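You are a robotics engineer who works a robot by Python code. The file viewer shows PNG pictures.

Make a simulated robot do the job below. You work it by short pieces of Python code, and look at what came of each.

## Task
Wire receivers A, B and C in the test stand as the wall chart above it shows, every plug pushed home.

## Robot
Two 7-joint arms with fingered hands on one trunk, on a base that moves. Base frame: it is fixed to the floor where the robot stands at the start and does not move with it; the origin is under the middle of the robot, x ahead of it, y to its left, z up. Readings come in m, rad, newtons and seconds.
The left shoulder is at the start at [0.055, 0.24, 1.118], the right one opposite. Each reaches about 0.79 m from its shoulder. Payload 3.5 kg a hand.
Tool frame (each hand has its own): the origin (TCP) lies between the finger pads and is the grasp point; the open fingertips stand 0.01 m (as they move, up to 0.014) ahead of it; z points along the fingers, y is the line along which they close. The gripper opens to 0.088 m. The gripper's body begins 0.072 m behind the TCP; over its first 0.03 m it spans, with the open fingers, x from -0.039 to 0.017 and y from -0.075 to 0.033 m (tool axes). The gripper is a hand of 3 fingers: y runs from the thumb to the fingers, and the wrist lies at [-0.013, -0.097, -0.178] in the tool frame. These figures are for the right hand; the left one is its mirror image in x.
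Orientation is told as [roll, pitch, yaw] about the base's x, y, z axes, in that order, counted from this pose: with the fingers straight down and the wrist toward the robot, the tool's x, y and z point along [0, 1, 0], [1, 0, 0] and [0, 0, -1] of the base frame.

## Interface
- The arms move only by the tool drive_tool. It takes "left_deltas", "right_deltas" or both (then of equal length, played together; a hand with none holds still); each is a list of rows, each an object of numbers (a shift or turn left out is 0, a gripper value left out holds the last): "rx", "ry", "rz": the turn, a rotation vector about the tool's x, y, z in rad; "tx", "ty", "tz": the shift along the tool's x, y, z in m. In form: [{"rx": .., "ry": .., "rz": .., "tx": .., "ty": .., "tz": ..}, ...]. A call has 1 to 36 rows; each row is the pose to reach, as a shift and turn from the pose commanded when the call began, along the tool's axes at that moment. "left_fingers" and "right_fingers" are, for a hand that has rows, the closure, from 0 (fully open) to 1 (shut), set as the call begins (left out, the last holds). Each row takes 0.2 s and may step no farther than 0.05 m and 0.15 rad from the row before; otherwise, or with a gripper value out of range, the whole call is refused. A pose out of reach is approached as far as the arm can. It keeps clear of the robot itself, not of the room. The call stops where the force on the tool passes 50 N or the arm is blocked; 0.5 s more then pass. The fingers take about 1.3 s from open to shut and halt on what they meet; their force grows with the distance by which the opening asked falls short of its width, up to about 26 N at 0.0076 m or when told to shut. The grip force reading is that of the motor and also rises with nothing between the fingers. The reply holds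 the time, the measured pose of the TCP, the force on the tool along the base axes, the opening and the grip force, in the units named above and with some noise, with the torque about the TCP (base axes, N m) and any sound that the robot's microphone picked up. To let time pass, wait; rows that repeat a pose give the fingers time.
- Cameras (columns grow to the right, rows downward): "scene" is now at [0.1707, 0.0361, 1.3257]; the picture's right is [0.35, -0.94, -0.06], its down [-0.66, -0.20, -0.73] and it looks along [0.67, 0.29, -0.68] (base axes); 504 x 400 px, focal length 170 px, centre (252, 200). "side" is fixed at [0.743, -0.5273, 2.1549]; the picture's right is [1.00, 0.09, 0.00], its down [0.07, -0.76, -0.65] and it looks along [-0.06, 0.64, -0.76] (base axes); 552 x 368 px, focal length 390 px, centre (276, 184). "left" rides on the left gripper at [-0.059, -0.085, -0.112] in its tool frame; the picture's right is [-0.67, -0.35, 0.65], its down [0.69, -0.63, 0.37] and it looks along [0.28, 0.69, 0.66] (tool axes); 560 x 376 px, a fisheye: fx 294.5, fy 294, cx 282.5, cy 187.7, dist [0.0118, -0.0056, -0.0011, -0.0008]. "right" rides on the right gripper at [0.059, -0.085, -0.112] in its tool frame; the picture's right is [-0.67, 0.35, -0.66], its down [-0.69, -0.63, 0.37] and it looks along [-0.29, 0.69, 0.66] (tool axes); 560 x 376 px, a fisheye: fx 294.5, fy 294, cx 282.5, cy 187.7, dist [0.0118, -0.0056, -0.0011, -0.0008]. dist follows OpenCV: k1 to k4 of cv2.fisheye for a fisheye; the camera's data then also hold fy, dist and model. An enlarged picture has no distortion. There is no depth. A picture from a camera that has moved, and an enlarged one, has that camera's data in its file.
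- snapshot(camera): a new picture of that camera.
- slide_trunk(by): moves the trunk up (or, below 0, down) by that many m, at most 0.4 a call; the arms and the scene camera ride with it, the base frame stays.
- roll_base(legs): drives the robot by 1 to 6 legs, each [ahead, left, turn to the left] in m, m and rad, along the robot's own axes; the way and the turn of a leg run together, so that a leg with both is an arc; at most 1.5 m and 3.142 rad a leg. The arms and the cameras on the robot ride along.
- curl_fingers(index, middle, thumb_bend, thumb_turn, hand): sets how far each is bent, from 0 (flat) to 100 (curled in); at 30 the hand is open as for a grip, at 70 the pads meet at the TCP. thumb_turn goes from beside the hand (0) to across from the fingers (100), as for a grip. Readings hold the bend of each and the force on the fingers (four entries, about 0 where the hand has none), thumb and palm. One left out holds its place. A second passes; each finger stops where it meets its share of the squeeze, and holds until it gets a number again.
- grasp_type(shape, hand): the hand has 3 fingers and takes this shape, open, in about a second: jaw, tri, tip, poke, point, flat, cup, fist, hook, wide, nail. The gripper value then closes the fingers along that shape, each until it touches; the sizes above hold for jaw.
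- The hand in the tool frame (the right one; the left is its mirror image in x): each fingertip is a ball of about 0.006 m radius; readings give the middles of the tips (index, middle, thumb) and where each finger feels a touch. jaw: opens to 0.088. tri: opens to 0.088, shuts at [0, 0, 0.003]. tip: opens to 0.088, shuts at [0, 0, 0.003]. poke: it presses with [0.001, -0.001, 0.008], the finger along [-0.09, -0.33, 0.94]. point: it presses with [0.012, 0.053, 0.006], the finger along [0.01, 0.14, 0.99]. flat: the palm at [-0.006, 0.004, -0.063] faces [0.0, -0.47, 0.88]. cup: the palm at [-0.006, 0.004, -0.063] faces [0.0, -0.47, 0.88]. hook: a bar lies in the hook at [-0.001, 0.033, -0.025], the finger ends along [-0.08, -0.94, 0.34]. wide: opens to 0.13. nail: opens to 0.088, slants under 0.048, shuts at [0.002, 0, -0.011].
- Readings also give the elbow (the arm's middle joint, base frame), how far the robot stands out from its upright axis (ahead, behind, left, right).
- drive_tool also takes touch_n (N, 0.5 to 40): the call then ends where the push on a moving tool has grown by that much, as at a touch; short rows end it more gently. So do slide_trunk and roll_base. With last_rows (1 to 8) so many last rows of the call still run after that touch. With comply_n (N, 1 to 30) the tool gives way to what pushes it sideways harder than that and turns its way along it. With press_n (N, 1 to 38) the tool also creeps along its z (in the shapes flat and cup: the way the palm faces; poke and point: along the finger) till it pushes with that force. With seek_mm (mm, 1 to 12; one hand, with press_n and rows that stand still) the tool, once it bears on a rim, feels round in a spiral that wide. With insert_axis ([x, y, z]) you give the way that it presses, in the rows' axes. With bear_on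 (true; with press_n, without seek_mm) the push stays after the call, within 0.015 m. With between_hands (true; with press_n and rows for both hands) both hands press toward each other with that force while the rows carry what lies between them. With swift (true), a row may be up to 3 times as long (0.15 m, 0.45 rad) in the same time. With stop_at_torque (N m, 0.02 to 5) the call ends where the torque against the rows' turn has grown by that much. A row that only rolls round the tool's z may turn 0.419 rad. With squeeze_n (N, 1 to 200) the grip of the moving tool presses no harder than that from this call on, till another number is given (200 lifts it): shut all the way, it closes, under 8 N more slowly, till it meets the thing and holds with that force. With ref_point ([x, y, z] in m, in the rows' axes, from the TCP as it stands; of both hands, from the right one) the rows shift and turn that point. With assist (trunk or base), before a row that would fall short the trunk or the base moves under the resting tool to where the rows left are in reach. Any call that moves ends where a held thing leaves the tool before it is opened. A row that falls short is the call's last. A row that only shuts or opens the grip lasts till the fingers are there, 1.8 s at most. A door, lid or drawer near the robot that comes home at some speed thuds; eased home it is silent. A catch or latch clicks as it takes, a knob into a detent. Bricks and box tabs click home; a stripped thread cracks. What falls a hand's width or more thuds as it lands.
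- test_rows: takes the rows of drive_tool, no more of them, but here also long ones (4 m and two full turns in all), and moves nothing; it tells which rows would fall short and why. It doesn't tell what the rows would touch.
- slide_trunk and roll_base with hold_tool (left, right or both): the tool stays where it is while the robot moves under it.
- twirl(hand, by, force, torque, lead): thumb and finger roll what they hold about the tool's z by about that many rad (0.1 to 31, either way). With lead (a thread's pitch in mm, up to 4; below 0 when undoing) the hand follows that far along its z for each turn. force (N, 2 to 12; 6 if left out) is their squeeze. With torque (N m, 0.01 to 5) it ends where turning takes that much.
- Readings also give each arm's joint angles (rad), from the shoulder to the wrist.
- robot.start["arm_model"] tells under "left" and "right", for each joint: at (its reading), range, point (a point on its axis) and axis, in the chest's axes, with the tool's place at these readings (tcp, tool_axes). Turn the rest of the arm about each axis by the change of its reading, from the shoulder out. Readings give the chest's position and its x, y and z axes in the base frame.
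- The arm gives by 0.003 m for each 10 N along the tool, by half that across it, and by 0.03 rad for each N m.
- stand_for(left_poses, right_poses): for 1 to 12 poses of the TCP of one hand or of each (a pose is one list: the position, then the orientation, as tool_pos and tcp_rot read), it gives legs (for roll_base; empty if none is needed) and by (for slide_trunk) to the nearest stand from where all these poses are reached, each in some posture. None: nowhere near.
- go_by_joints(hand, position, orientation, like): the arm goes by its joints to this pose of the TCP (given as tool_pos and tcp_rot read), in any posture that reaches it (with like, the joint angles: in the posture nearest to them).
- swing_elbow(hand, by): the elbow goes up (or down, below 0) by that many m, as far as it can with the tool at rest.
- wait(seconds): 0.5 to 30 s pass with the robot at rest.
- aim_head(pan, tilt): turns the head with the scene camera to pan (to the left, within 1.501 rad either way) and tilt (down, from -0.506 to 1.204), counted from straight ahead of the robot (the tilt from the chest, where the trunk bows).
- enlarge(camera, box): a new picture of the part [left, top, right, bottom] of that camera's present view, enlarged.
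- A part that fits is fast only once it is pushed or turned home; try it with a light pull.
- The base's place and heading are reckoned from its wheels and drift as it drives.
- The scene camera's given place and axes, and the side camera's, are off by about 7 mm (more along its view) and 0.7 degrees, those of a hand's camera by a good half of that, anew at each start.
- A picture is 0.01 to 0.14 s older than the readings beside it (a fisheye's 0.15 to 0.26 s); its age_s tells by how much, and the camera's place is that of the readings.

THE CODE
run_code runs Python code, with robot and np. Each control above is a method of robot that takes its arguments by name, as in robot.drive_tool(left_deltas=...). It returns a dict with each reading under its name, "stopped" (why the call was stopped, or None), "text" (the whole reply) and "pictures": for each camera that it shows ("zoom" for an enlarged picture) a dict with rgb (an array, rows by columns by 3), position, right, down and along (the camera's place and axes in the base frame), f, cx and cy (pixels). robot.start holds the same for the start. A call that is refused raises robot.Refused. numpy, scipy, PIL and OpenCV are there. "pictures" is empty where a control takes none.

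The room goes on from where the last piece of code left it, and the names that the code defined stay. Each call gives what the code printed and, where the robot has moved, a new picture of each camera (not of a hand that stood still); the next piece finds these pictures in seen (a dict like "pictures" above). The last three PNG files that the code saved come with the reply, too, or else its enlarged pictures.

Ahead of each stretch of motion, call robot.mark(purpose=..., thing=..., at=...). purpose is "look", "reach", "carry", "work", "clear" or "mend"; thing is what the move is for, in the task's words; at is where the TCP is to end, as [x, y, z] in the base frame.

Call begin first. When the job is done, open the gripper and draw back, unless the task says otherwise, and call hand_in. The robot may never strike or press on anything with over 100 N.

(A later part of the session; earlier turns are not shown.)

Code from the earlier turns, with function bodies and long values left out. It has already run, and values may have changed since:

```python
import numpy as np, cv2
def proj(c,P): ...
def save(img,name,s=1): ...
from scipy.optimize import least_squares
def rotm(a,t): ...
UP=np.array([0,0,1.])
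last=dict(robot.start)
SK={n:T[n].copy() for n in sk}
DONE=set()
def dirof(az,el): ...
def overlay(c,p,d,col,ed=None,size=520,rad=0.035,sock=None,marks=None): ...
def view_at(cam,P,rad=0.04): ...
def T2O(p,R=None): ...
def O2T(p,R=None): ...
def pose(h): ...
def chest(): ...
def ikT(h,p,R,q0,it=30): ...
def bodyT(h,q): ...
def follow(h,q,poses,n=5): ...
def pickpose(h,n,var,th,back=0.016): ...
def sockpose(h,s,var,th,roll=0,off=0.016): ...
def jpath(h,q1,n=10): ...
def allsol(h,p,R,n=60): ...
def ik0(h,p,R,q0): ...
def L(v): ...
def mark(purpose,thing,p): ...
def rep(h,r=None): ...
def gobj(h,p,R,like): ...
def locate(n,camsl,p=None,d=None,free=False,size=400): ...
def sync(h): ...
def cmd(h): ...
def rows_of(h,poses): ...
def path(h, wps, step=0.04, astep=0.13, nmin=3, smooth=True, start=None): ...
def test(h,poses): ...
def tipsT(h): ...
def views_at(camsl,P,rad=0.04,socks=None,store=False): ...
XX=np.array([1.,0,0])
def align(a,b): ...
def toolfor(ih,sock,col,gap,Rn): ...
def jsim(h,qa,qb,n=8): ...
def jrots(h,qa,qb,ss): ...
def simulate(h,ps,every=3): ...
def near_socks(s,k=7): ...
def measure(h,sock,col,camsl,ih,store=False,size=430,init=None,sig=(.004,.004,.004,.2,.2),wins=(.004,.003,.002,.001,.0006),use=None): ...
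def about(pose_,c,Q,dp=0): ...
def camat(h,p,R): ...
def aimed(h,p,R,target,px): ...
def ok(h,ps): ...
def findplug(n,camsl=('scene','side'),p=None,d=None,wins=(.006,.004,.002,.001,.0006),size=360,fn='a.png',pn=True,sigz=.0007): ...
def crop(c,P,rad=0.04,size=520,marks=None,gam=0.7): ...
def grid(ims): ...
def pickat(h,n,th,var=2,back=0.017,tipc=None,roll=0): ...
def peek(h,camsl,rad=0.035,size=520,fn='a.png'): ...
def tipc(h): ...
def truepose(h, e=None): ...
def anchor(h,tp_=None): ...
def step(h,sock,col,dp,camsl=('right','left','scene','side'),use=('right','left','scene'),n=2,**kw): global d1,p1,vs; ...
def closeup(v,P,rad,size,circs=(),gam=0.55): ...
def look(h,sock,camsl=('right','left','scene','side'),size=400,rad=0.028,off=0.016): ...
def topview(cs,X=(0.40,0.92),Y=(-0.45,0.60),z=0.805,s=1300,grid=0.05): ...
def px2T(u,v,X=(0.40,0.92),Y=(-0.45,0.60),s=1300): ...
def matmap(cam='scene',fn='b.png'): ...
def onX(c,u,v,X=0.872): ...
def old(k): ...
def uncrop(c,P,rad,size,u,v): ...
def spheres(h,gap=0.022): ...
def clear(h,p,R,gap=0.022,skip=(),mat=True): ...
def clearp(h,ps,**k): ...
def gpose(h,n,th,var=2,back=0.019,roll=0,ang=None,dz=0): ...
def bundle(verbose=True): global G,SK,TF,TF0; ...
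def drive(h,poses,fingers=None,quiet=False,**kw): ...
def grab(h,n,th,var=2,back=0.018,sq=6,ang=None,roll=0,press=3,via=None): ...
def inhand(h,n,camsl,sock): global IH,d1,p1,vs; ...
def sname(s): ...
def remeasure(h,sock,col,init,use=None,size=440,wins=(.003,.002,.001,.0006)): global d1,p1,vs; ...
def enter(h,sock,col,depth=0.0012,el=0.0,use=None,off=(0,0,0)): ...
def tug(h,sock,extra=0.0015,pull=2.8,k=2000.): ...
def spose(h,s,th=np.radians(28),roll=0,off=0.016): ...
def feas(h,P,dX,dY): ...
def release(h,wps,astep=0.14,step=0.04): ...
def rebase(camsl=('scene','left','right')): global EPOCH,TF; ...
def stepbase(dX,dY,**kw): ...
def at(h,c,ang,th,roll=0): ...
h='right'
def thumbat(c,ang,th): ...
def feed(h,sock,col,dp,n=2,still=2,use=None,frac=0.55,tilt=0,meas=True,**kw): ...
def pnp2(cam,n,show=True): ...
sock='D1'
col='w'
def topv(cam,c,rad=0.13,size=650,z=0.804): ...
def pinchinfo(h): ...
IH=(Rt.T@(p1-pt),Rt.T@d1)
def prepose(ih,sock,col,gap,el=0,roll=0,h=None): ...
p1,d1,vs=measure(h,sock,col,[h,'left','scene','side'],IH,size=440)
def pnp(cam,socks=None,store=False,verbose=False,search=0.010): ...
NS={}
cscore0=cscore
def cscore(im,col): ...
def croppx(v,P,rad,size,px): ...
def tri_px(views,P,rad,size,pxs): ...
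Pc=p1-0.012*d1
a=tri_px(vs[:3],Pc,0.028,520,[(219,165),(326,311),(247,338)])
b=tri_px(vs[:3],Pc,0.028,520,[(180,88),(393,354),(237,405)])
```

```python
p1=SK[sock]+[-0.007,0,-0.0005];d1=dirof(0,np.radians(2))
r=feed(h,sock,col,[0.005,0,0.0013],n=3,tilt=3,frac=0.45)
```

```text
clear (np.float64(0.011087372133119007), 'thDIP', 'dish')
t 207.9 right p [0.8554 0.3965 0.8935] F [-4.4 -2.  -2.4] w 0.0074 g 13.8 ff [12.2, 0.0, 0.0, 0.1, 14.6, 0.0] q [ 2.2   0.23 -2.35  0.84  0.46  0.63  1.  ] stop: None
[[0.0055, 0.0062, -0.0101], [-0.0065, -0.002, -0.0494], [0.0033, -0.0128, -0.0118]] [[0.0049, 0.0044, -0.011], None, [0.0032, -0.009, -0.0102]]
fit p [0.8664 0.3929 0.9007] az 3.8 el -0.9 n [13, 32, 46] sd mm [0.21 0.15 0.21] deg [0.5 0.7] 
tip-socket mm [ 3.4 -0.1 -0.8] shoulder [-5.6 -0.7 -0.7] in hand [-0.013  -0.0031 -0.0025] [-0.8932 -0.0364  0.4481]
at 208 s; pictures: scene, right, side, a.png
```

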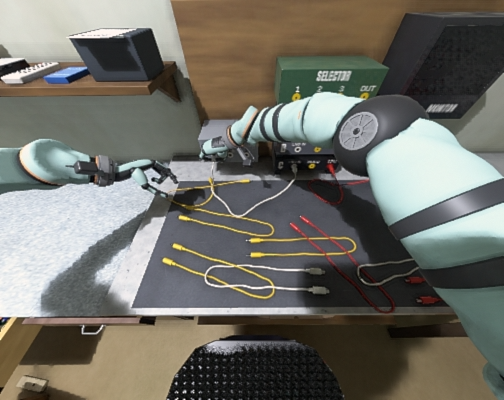

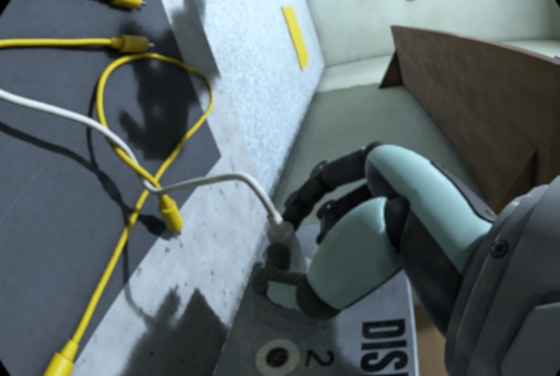

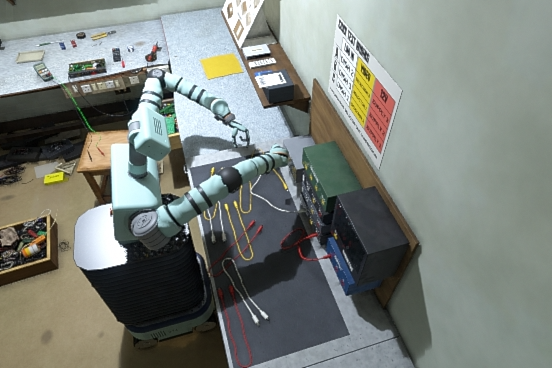

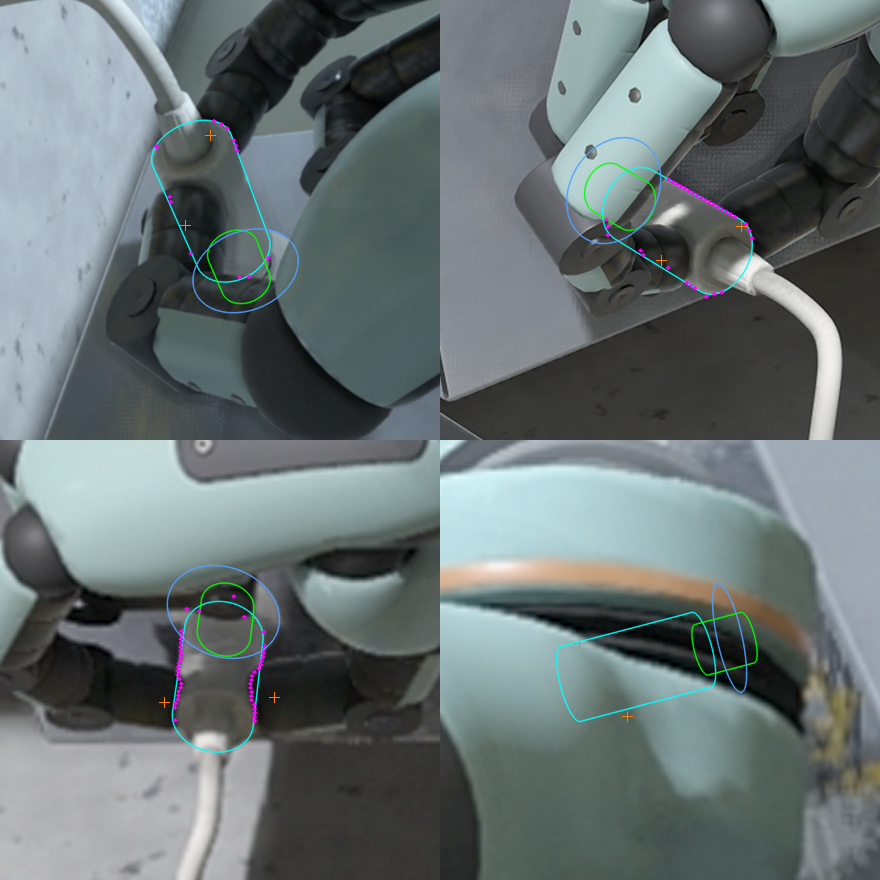

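```python
def feed(h,sock,col,dp,n=2,still=2,use=None,frac=0.55,tilt=0,yaw=0,meas=True,**kw):
    p,R=cmd(h);dp=np.array(dp,float);c=p+R@np.array(last[h+'_fingertips'])[[0,2]].mean(0)
    f=lambda s: about((p,R),c,rotm(UP,np.radians(yaw)*s)@rotm(np.array([0,1.,0]),-np.radians(tilt)*s),dp*s)
    ps=[f((i+1)/n) for i in range(n)]+[f(1)]*still
    print('clear',clear(h,*ps[-1],gap=0.01,skip=(sock,)))
    r=drive(h,ps,**kw);print(last[h+'_fingertips'],last.get(h+'_touch'))
    if meas: remeasure(h,sock,col,(p1+XX*min(dp[0]*frac,SK[sock][0]-p1[0]),d1),use)
    return r
r=feed(h,sock,col,[0.006,0.0005,-0.0002],n=4,tilt=1,yaw=-3,fingers=1.0,squeeze_n=22,frac=0.4)
```

```text
clear (np.float64(0.006271502669171376), 'thDIP', 'dish')
t 209.3 right p [0.8605 0.3971 0.8936] F [-8.8  2.4 -1.6] w 0.0066 g 22.7 ff [21.8, 0.0, 0.0, 0.1, 21.0, 0.0] q [ 2.16  0.25 -2.26  0.85  0.34  0.52  1.12] stop: None
[[0.0025, 0.0074, -0.0091], [-0.0065, -0.002, -0.0494], [0.0042, -0.0119, -0.0126]] [[0.0019, 0.0057, -0.0082], None, [0.0032, -0.0095, -0.0098]]
fit p [0.8696 0.3937 0.9014] az -0.5 el 0.2 n [22, 40, 47] sd mm [0.25 0.11 0.12] deg [0.4 0.5] 
tip-socket mm [6.6 0.  0.1] shoulder [-2.4  0.1  0.1] in hand [-0.0118 -0.0021 -0.0034] [-0.8933 -0.0581  0.4457]
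at 209 s; pictures: scene, right, side, a.png
```

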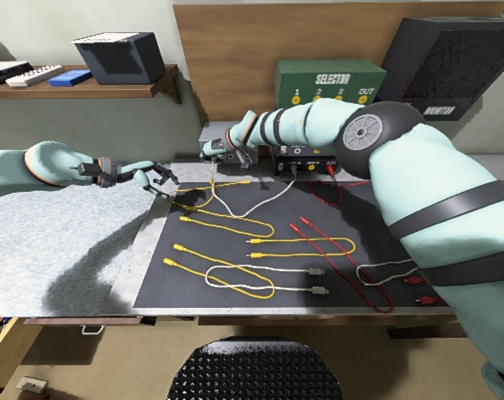

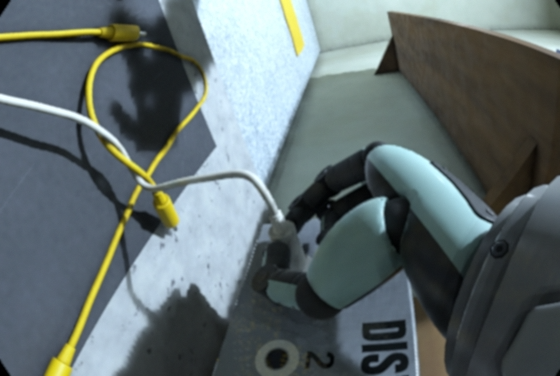

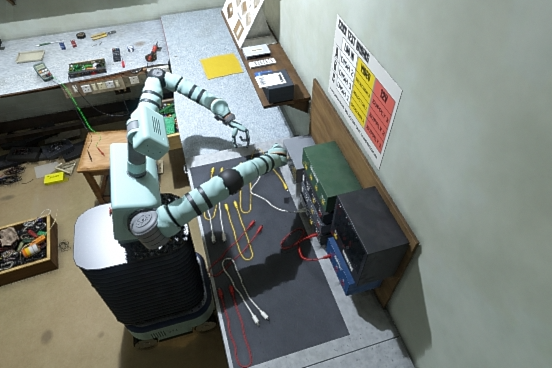

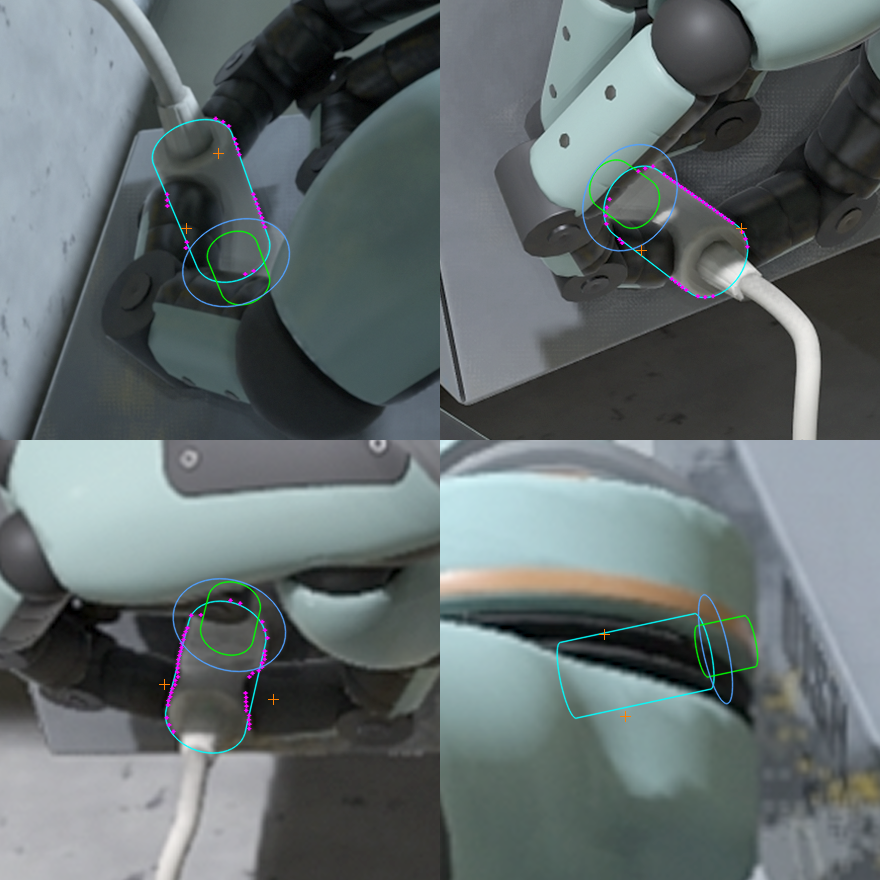

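```python
r=feed(h,sock,col,[0.0045,0.0002,-0.0002],n=3,frac=0.55)
```

```text
clear (np.float64(0.0017715026691715388), 'thDIP', 'dish')
t 210.3 right p [0.8626 0.3983 0.8926] F [-16.2   1.3  -3.2] w 0.0069 g 21.7 ff [22.4, 0.1, 0.0, 0.1, 22.8, 0.0] q [ 2.14  0.24 -2.23  0.81  0.26  0.54  1.16] stop: None
  >> heard: snap
[[0.0025, 0.0074, -0.0091], [-0.0065, -0.002, -0.0494], [0.0042, -0.0119, -0.0126]] [[0.0022, 0.0042, -0.0076], None, [0.0029, -0.0091, -0.0104]]
fit p [0.8718 0.3937 0.9015] az -0.8 el -0.0 n [29, 45, 46] sd mm [0.17 0.1  0.11] deg [0.4 0.4] 
tip-socket mm [ 8.8 -0.1  0.1] shoulder [-0.2  0.   0.1] in hand [-0.0124 -0.0032 -0.0046] [-0.8922 -0.0647  0.447 ]
at 210 s; pictures: scene, side, a.png
```

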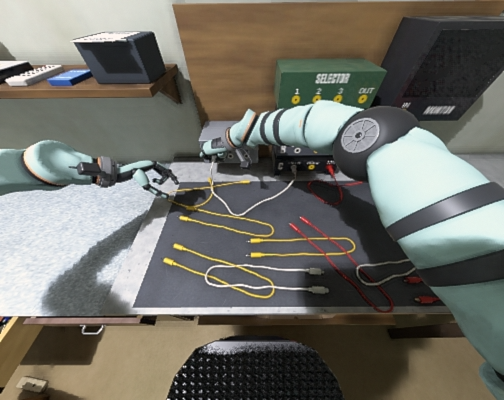

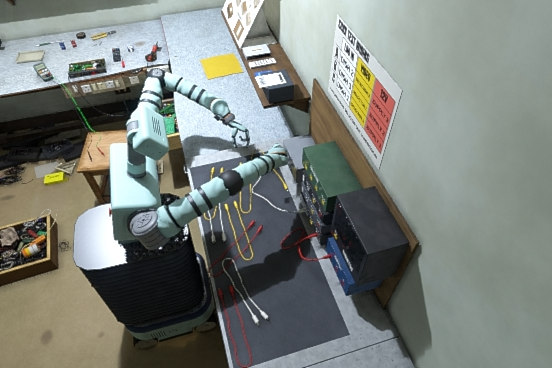

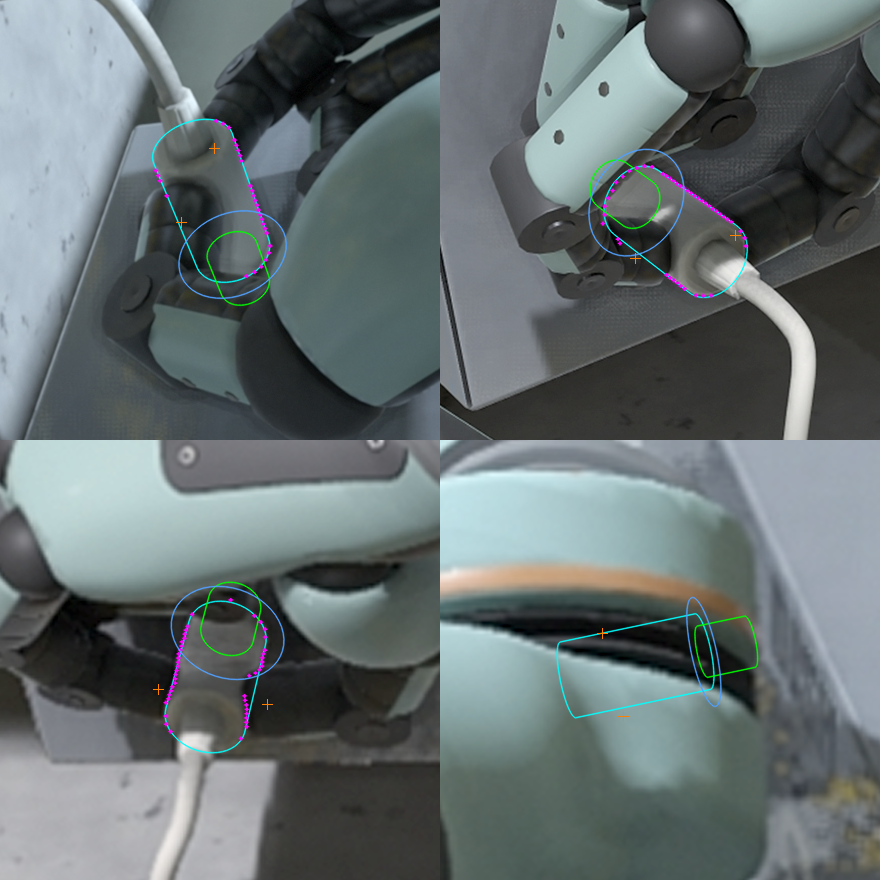

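```python
F=tug(h,sock,extra=0,k=1950.);print(F)
remeasure(h,sock,col,(SK[sock],XX),size=300)
DONE.add('D1')
c=np.array([0.82,0.40,0.82])
vs=[view_at(k,c,0.12) for k in('scene','side','left','right')]
save(grid([crop(v,c,0.11,560,gam=0.8) for v in vs if v is not None]),'c.png')
im=matmap('scene')
```

```text
t 211.2 right p [0.8608 0.3962 0.8918] F [ 2.7  0.8 -2.2] w 0.0063 g 21.9 ff [21.5, 0.0, 0.0, 0.0, 21.3, 0.0] q [ 2.16  0.27 -2.22  0.88  0.28  0.49  1.16] stop: None
2.7347622699069905
fit p [0.8717 0.3937 0.9014] az 0.6 el 1.0 n [25, 35, 46] sd mm [0.25 0.12 0.12] deg [0.5 0.5] 
tip-socket mm [8.7 0.2 0.1] shoulder [-0.3  0.1 -0. ] in hand [-0.0141 -0.0009 -0.0039] [-0.8982 -0.0327  0.4383]
at 211 s; pictures: scene, side, a.png, c.png, b.png
```

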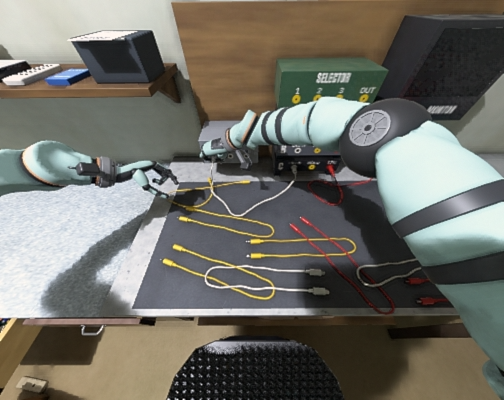

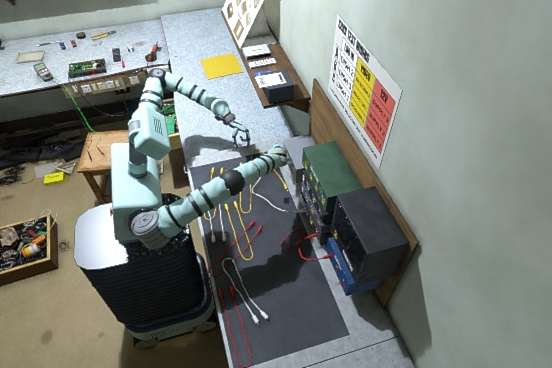

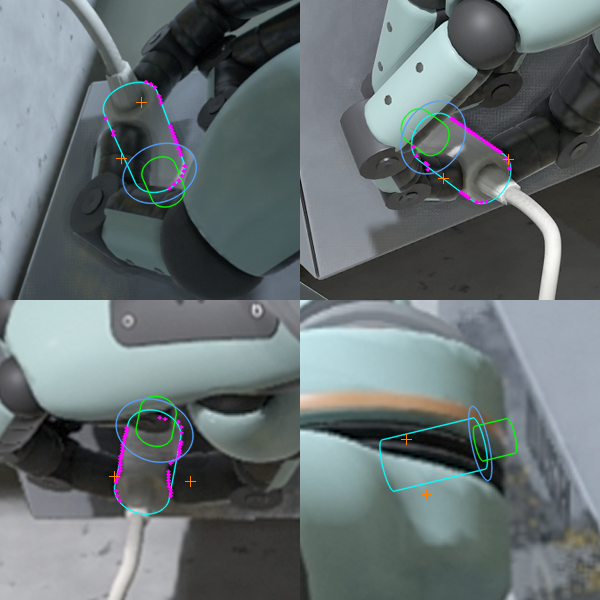

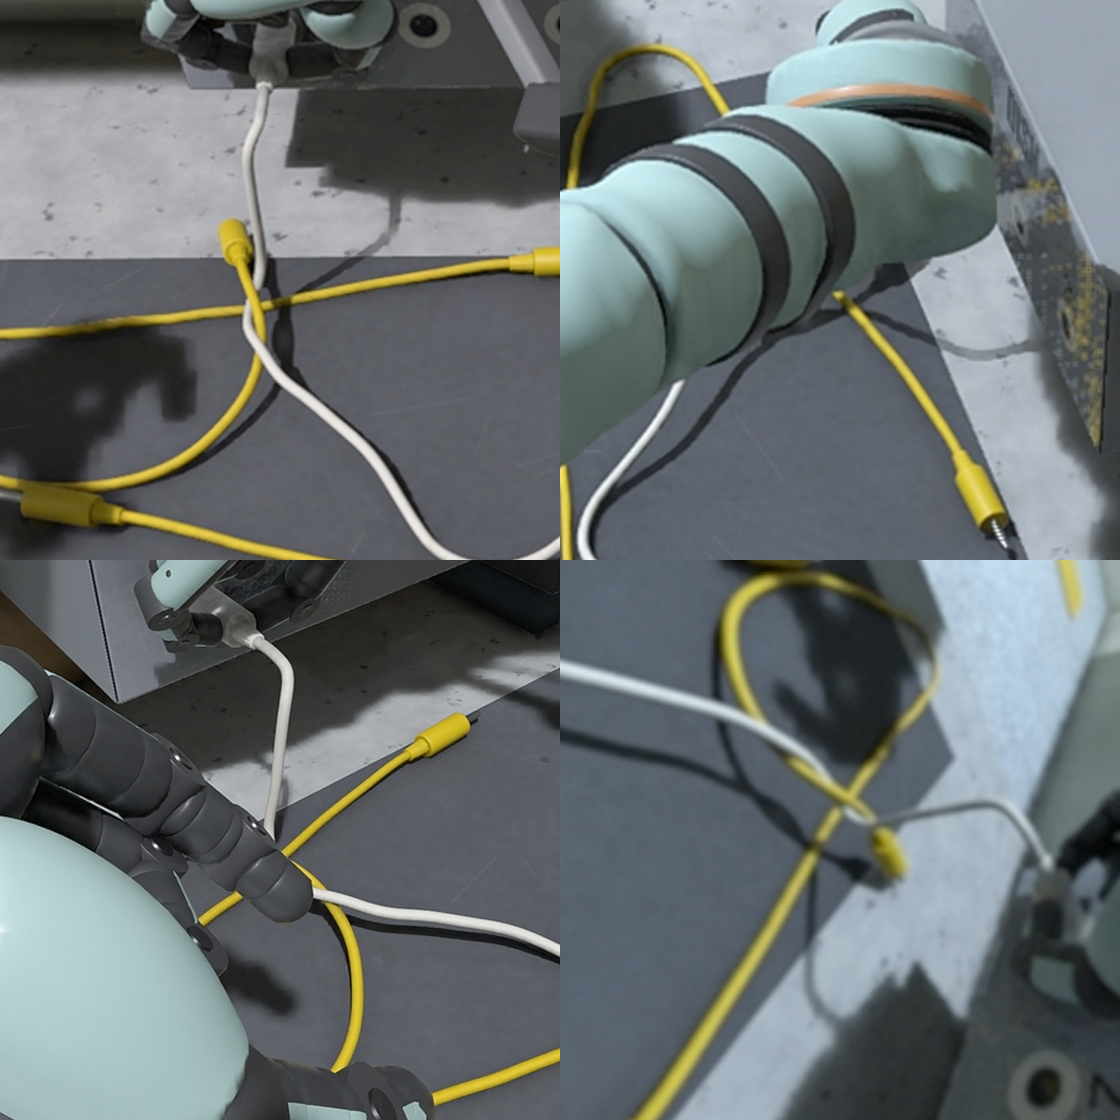

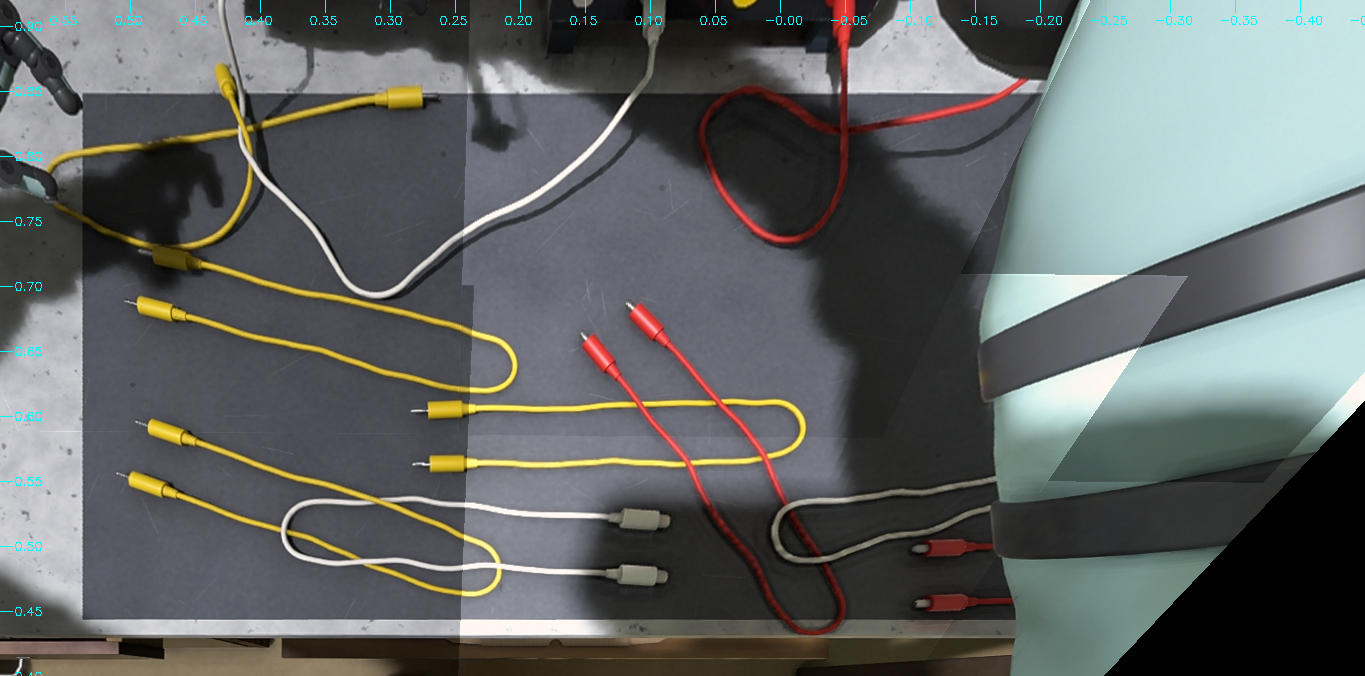

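```python
import linecache
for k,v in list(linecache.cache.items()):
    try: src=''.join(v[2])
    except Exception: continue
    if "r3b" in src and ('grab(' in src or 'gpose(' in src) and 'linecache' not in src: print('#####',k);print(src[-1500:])
findplug('y4b',('scene','side','left','right'),p=[0.845,0.276],d=dirof(np.radians(-88),0))
```

```text
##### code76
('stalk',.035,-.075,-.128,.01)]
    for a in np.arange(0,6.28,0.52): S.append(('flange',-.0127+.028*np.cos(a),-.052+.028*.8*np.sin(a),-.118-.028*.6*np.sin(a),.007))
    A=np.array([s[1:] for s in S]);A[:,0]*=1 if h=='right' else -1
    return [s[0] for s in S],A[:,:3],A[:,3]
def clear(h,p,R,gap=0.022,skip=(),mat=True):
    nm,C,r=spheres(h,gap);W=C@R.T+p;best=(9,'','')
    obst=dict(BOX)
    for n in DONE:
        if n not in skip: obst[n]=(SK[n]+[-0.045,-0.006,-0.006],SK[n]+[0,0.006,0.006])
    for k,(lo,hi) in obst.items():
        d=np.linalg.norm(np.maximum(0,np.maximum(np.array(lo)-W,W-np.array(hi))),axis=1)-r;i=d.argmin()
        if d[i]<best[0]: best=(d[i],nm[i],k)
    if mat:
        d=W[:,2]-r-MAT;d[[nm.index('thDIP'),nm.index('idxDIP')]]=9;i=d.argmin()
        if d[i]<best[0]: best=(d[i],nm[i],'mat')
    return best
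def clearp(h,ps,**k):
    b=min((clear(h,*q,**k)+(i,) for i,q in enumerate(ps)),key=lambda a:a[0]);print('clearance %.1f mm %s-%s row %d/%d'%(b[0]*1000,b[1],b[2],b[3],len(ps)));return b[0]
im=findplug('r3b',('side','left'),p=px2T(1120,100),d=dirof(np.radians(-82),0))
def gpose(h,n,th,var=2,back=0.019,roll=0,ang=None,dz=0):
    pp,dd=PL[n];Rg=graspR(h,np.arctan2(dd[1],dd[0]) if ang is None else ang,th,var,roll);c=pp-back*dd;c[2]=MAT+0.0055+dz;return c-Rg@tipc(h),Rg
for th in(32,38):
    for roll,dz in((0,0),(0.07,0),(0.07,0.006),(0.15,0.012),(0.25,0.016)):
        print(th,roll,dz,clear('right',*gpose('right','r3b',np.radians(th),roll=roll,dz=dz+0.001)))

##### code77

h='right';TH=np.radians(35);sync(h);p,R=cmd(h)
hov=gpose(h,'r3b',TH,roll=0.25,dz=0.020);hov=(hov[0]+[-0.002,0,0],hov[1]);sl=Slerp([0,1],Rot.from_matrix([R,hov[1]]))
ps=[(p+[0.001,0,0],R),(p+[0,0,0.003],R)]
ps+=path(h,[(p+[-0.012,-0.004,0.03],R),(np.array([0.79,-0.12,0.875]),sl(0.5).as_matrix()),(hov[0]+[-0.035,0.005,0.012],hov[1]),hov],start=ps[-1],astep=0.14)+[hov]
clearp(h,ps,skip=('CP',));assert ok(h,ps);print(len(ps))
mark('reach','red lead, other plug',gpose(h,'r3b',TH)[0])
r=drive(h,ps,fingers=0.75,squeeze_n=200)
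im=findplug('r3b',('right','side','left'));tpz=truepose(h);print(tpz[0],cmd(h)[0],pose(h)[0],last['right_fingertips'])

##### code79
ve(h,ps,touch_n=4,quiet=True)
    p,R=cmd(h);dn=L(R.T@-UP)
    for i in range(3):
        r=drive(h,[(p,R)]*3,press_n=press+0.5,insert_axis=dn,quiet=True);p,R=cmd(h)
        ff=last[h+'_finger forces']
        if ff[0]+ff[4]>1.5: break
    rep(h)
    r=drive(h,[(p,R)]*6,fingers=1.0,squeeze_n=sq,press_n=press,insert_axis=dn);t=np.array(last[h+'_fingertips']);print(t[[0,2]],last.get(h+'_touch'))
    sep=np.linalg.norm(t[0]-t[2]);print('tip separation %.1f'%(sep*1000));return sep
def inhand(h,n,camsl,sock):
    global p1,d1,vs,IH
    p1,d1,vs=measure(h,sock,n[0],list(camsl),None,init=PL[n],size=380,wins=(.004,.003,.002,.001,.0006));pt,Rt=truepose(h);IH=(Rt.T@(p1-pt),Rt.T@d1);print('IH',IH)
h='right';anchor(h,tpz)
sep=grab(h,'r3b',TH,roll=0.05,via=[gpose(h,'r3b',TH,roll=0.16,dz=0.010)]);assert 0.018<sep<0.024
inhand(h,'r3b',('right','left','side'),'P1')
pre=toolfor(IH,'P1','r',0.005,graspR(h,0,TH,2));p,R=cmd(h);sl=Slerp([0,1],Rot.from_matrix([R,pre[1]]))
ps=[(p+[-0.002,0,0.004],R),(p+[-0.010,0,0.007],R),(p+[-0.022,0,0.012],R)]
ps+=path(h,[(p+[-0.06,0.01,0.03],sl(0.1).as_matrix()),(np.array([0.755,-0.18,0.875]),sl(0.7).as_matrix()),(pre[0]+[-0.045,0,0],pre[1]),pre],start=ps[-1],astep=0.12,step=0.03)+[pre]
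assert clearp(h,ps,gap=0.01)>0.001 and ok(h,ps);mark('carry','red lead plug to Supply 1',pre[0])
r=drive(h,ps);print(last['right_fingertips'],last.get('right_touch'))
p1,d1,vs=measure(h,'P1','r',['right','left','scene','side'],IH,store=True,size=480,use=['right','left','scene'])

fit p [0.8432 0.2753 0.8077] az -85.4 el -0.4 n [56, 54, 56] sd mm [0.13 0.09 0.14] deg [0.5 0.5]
at 211 s; pictures: a.png
```

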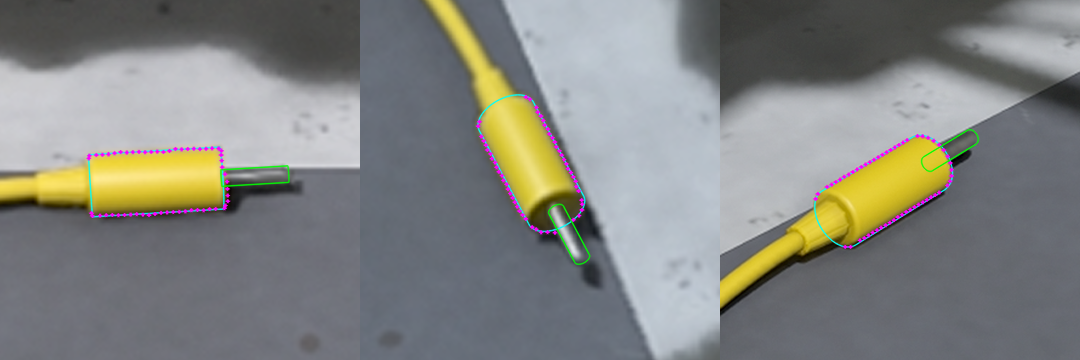

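```python
TH=np.radians(35)
hov=gpose(h,'y4b',TH,roll=0.25,dz=0.020);hov=(hov[0]+[-0.002,0,0],hov[1])
for P in(hov,gpose(h,'y4b',TH,roll=0.16,dz=0.010),gpose(h,'y4b',TH,roll=0.05)): print(clear(h,*P,gap=0.022),ik0(h,*P,[2.0,0.3,-1.8,1.2,1.9,-1.8,1.9]))
w1=at(h,[0.80,0.365,0.93],np.radians(-15),np.radians(45));w2=at(h,[0.785,0.31,0.875],np.radians(-65),TH,0.15);w3=(hov[0]+[-0.03,0.003,0.008],hov[1])
ps=release(h,[w1,w2,w3,hov])+[hov];print(len(ps))
clearp(h,ps[3:],gap=0.03,skip=())
print(robot.test_rows(right_deltas=rows_of(h,ps))['text'])
simulate(h,ps,2)
```

```text
(np.float64(0.0041202136411245815), 'idxP1', 'dish') (array([ 1.961 ,  0.0812, -1.9033,  0.9435,  1.4145, -1.6456,  1.8133]), np.float64(4.1933450536786677e-16), np.float64(0.4826717244232217))
(np.float64(0.001677611837869972), 'midMCP', 'dish') (array([ 1.9243,  0.058 , -1.8557,  0.8443,  1.4414, -1.6142,  1.6715]), np.float64(3.9981179763864394e-16), np.float64(0.45944172833813063))
(np.float64(0.0018669900953296598), 'midMCP', 'dish') (array([ 1.8883,  0.0168, -1.803 ,  0.7089,  1.4916, -1.5898,  1.4986]), np.float64(3.3927154777840154e-16), np.float64(0.4182636878799029))
19
clearance 2.8 mm idxP1-dish row 14/16
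every row is in reach
right fingertips at the last pose, as now bent (base frame): [[0.663, 0.612, 0.825], [0.64, 0.615, 0.859], [0.646, 0.603, 0.822]]
    [0.857 0.398 0.895] [ 2.16  0.26 -2.22  0.86  0.27  0.5   1.16] 0.0 [0.58 0.1  1.13]
    [0.849 0.397 0.912] [ 2.22  0.29 -2.22  0.95  0.28  0.47  1.18] 0.0 [0.57 0.1  1.15]
    [0.829 0.383 0.924] [ 2.39  0.33 -2.29  1.27  0.4   0.08  1.34] 0.0 [0.55 0.1  1.21]
    [0.811 0.365 0.923] [ 2.58  0.21 -2.43  1.47  0.6  -0.27  1.52] 0.0 [0.52 0.14 1.24]
    [0.804 0.347 0.908] [ 2.65  0.09 -2.52  1.52  0.88 -0.43  1.68] 0.0 [0.49 0.18 1.24]
    [0.798 0.329 0.891] [ 2.67 -0.01 -2.57  1.52  1.21 -0.54  1.74] 0.0 [0.48 0.2  1.23]
    [0.792 0.311 0.874] [ 2.64 -0.06 -2.57  1.48  1.55 -0.69  1.75] 0.0 [0.48 0.21 1.22]
    [0.8   0.298 0.85 ] [ 2.53 -0.11 -2.57  1.33  1.81 -0.92  1.81] 0.0 [0.5  0.22 1.18]
    [0.826 0.289 0.824] [ 2.31 -0.15 -2.57  1.04  1.95 -1.18  1.83] 0.0 [0.52 0.21 1.13]
    [0.843 0.287 0.819] [ 2.24 -0.14 -2.57  0.93  1.94 -1.19  1.77] 0.0 [0.53 0.21 1.11]
min margin 0.0
at 211 s; pictures: scene, side
```

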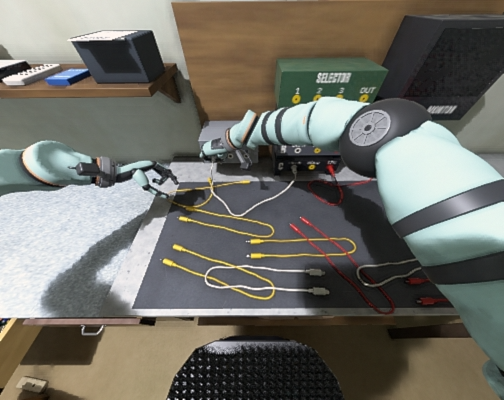

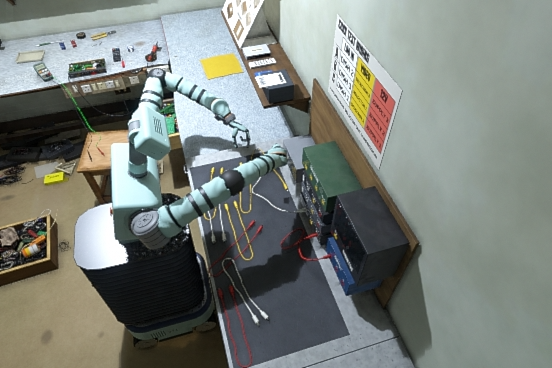

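```python
mark('clear','white lead plug in '+sname('D1'),ps[4][0])
r=drive(h,ps[:5],fingers=0.74,squeeze_n=200)
mark('reach','yellow lead plug',gpose(h,'y4b',TH)[0])
r=drive(h,ps[5:]+[hov])
im=findplug('y4b',('right','scene','side','left'));tpz=truepose(h);print(tpz[0],cmd(h)[0],pose(h)[0],NS)
```

```text
t 213.7 right p [0.8284 0.3819 0.9224] F [ 0.   0.9 -0.7] w 0.0232 g 0.0 ff [0.0, 0.0, 0.0, 0.0, 0.0, 0.1] q [ 2.39  0.35 -2.28  1.29  0.39  0.06  1.34] stop: None
t 218.2 right p [0.8417 0.2854 0.818 ] F [0.7 0.3 0.2] w 0.0232 g 0.0 ff [0.0, 0.0, 0.1, 0.0, 0.1, 0.1] q [ 2.04  0.08 -2.04  0.98  1.52 -1.56  1.84] stop: None
fit p [0.8432 0.2756 0.8073] az -85.7 el -0.7 n [55, 0, 54, 27] sd mm [0.13 0.14 0.11] deg [0.5 0.4] 
[0.8417 0.2826 0.8189] [0.8428 0.287  0.819 ] [0.8417 0.2854 0.818 ] {'right': 3, 'left': 8, 'scene': 11, 'side': 3}
at 218 s; pictures: scene, right, side, a.png
```

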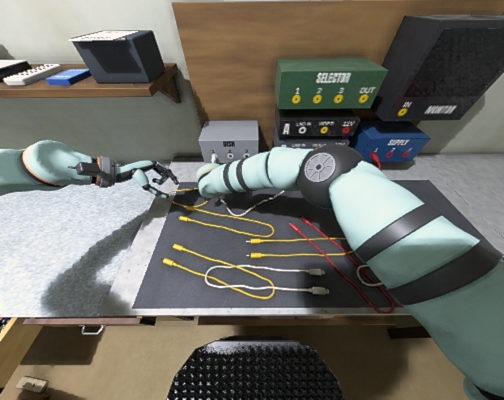

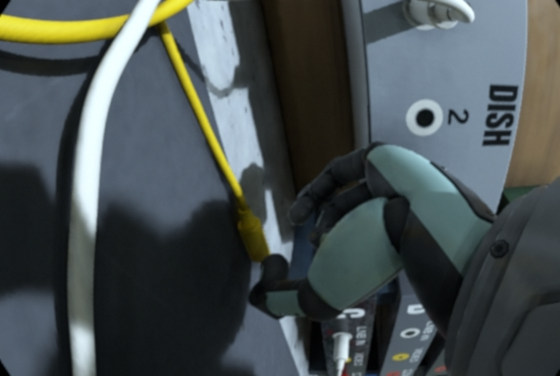

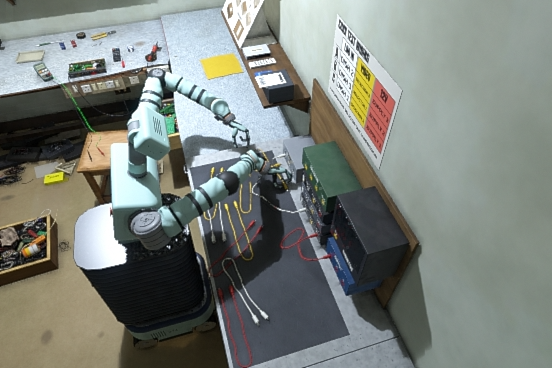

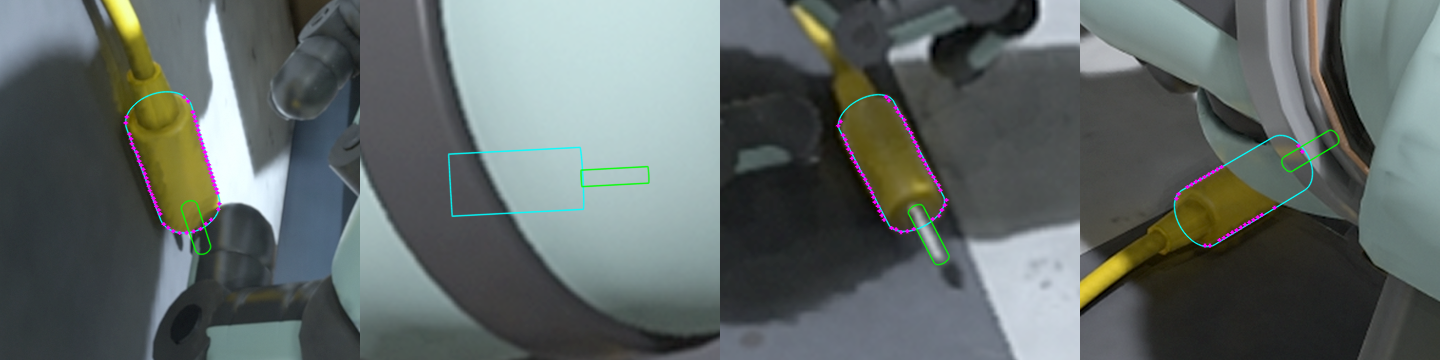

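```python
anchor(h,tpz)
sep=grab(h,'y4b',TH,roll=0.05,back=0.0175,via=[gpose(h,'y4b',TH,roll=0.16,dz=0.010,back=0.0175)])
sock='CV';col='y'
inhand(h,'y4b',('right','left','side'),sock);pinchinfo(h)
```

```text
t 220.6 right p [0.8454 0.2876 0.7996] F [-1.2  0.3  4.8] w 0.0233 g 0.1 ff [0.1, 0.0, 0.1, 0.0, 3.8, 0.0] q [ 1.94 -0.   -1.94  0.7   1.62 -1.53  1.49] stop: None
t 222.7 right p [0.8453 0.2877 0.7998] F [ 0.2 -0.7  3.7] w 0.0071 g 5.8 ff [5.3, 0.1, 0.0, 0.0, 4.6, 0.0] q [ 1.95 -0.   -1.94  0.7   1.62 -1.53  1.5 ] stop: None
[[ 0.0033  0.0083 -0.0095]
 [ 0.0024 -0.0123 -0.0119]] [[0.0033, 0.004, -0.0081], None, [0.0036, -0.0077, -0.0102]]
tip separation 20.8
fit p [0.8422 0.2759 0.8071] az -87.1 el -0.1 n [32, 1, 53] sd mm [0.17 0.17 0.15] deg [0.7 0.6] 
tip-socket mm [-29.1 214.3 -44.3] shoulder [-29.8 227.3 -44.3] in hand [-0.0137 -0.0036  0.0005] [-0.8173 -0.0243  0.5757]
IH (array([-0.0126, -0.0024,  0.0009]), array([-0.8166, -0.0254,  0.5766]))
pinch 19.3 mm behind shoulder; axis-pinch [0.3 0.  0.4] theta 35.2 yaw -1.5
at 223 s; pictures: scene, right, side, a.png
```

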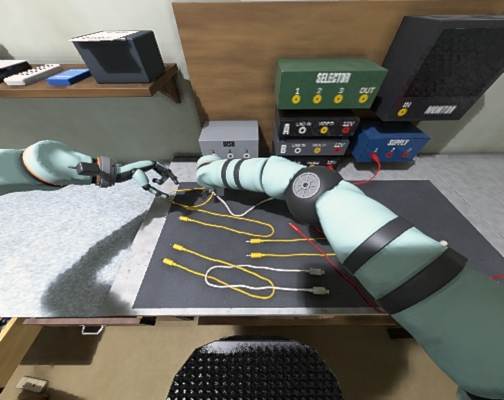

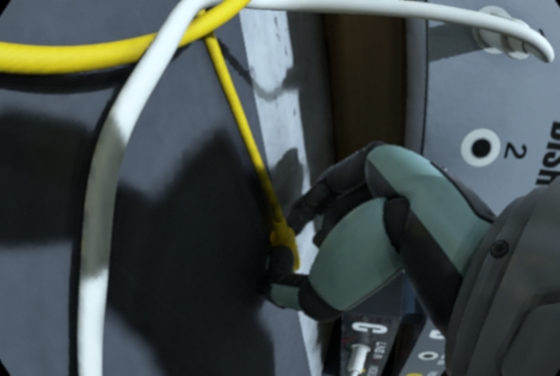

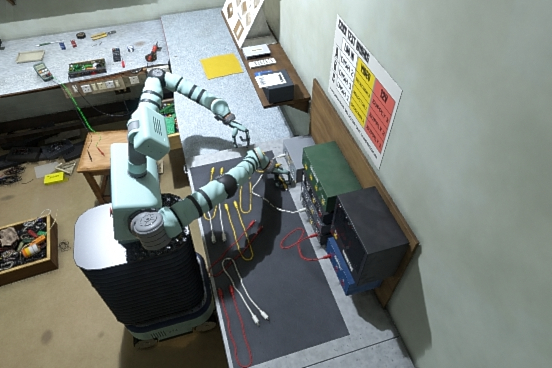

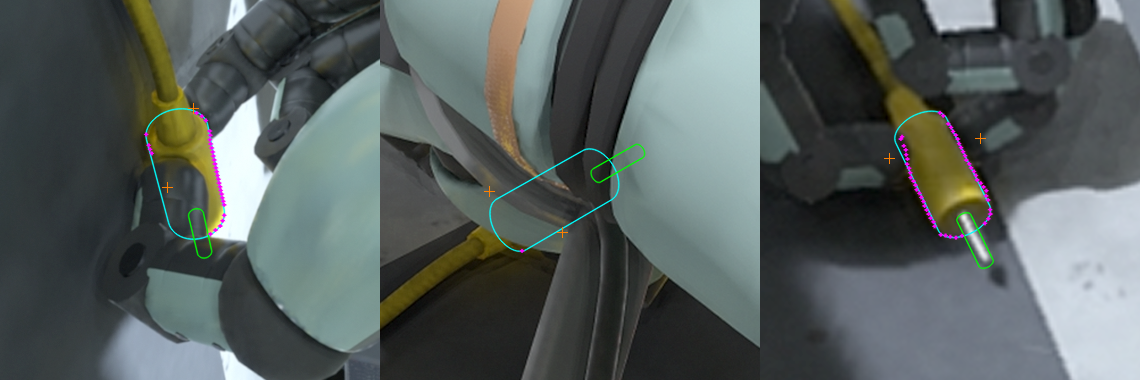

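```python
p,R=cmd(h)
pre=prepose(IH,sock,col,0.006)
ps=[(p+[-0.002,0,0.003],R),(p+[-0.009,0,0.006],R),(p+[-0.021,-0.003,0.011],R)]
ps+=path(h,[at(h,[0.775,0.245,0.85],np.radians(-92),TH),at(h,[0.752,0.13,0.885],np.radians(-98),np.radians(40)),at(h,[0.738,-0.03,0.875],np.radians(-100),np.radians(40))],start=ps[-1],astep=0.12,step=0.03);ps+=[ps[-1]]
clearp(h,ps,gap=0.01);assert ok(h,ps);print(len(ps))
mark('carry','yellow lead plug to '+sname(sock)+' (drawing the lead clear of the white one)',pre[0])
r=drive(h,ps,fingers=1.0,squeeze_n=9);t=np.array(last[h+'_fingertips']);print(t[[0,2]],np.linalg.norm(t[0]-t[2]))
im=matmap('scene')
c=np.array([0.80,0.38,0.82])
vs=[view_at(k,c,0.12) for k in('scene','side','left')]
save(np.hstack([crop(v,c,0.12,520,gam=0.8) for v in vs if v is not None]),'c.png')
```

```text
clearance -0.9 mm midMCP-dish row 0/18
18
t 226.7 right p [ 0.7339 -0.0381  0.8662] F [ 1.4  0.2 -1.1] w 0.0062 g 4.7 ff [3.4, 0.0, 0.0, 0.1, 3.4, 0.0] q [ 2.23  1.01 -2.22  1.96  1.56 -1.7   1.94] stop: None
[[ 0.003   0.0075 -0.0105]
 [ 0.0024 -0.0123 -0.0119]] 0.01985849943978648
at 227 s; pictures: scene, right, side, b.png, c.png
```

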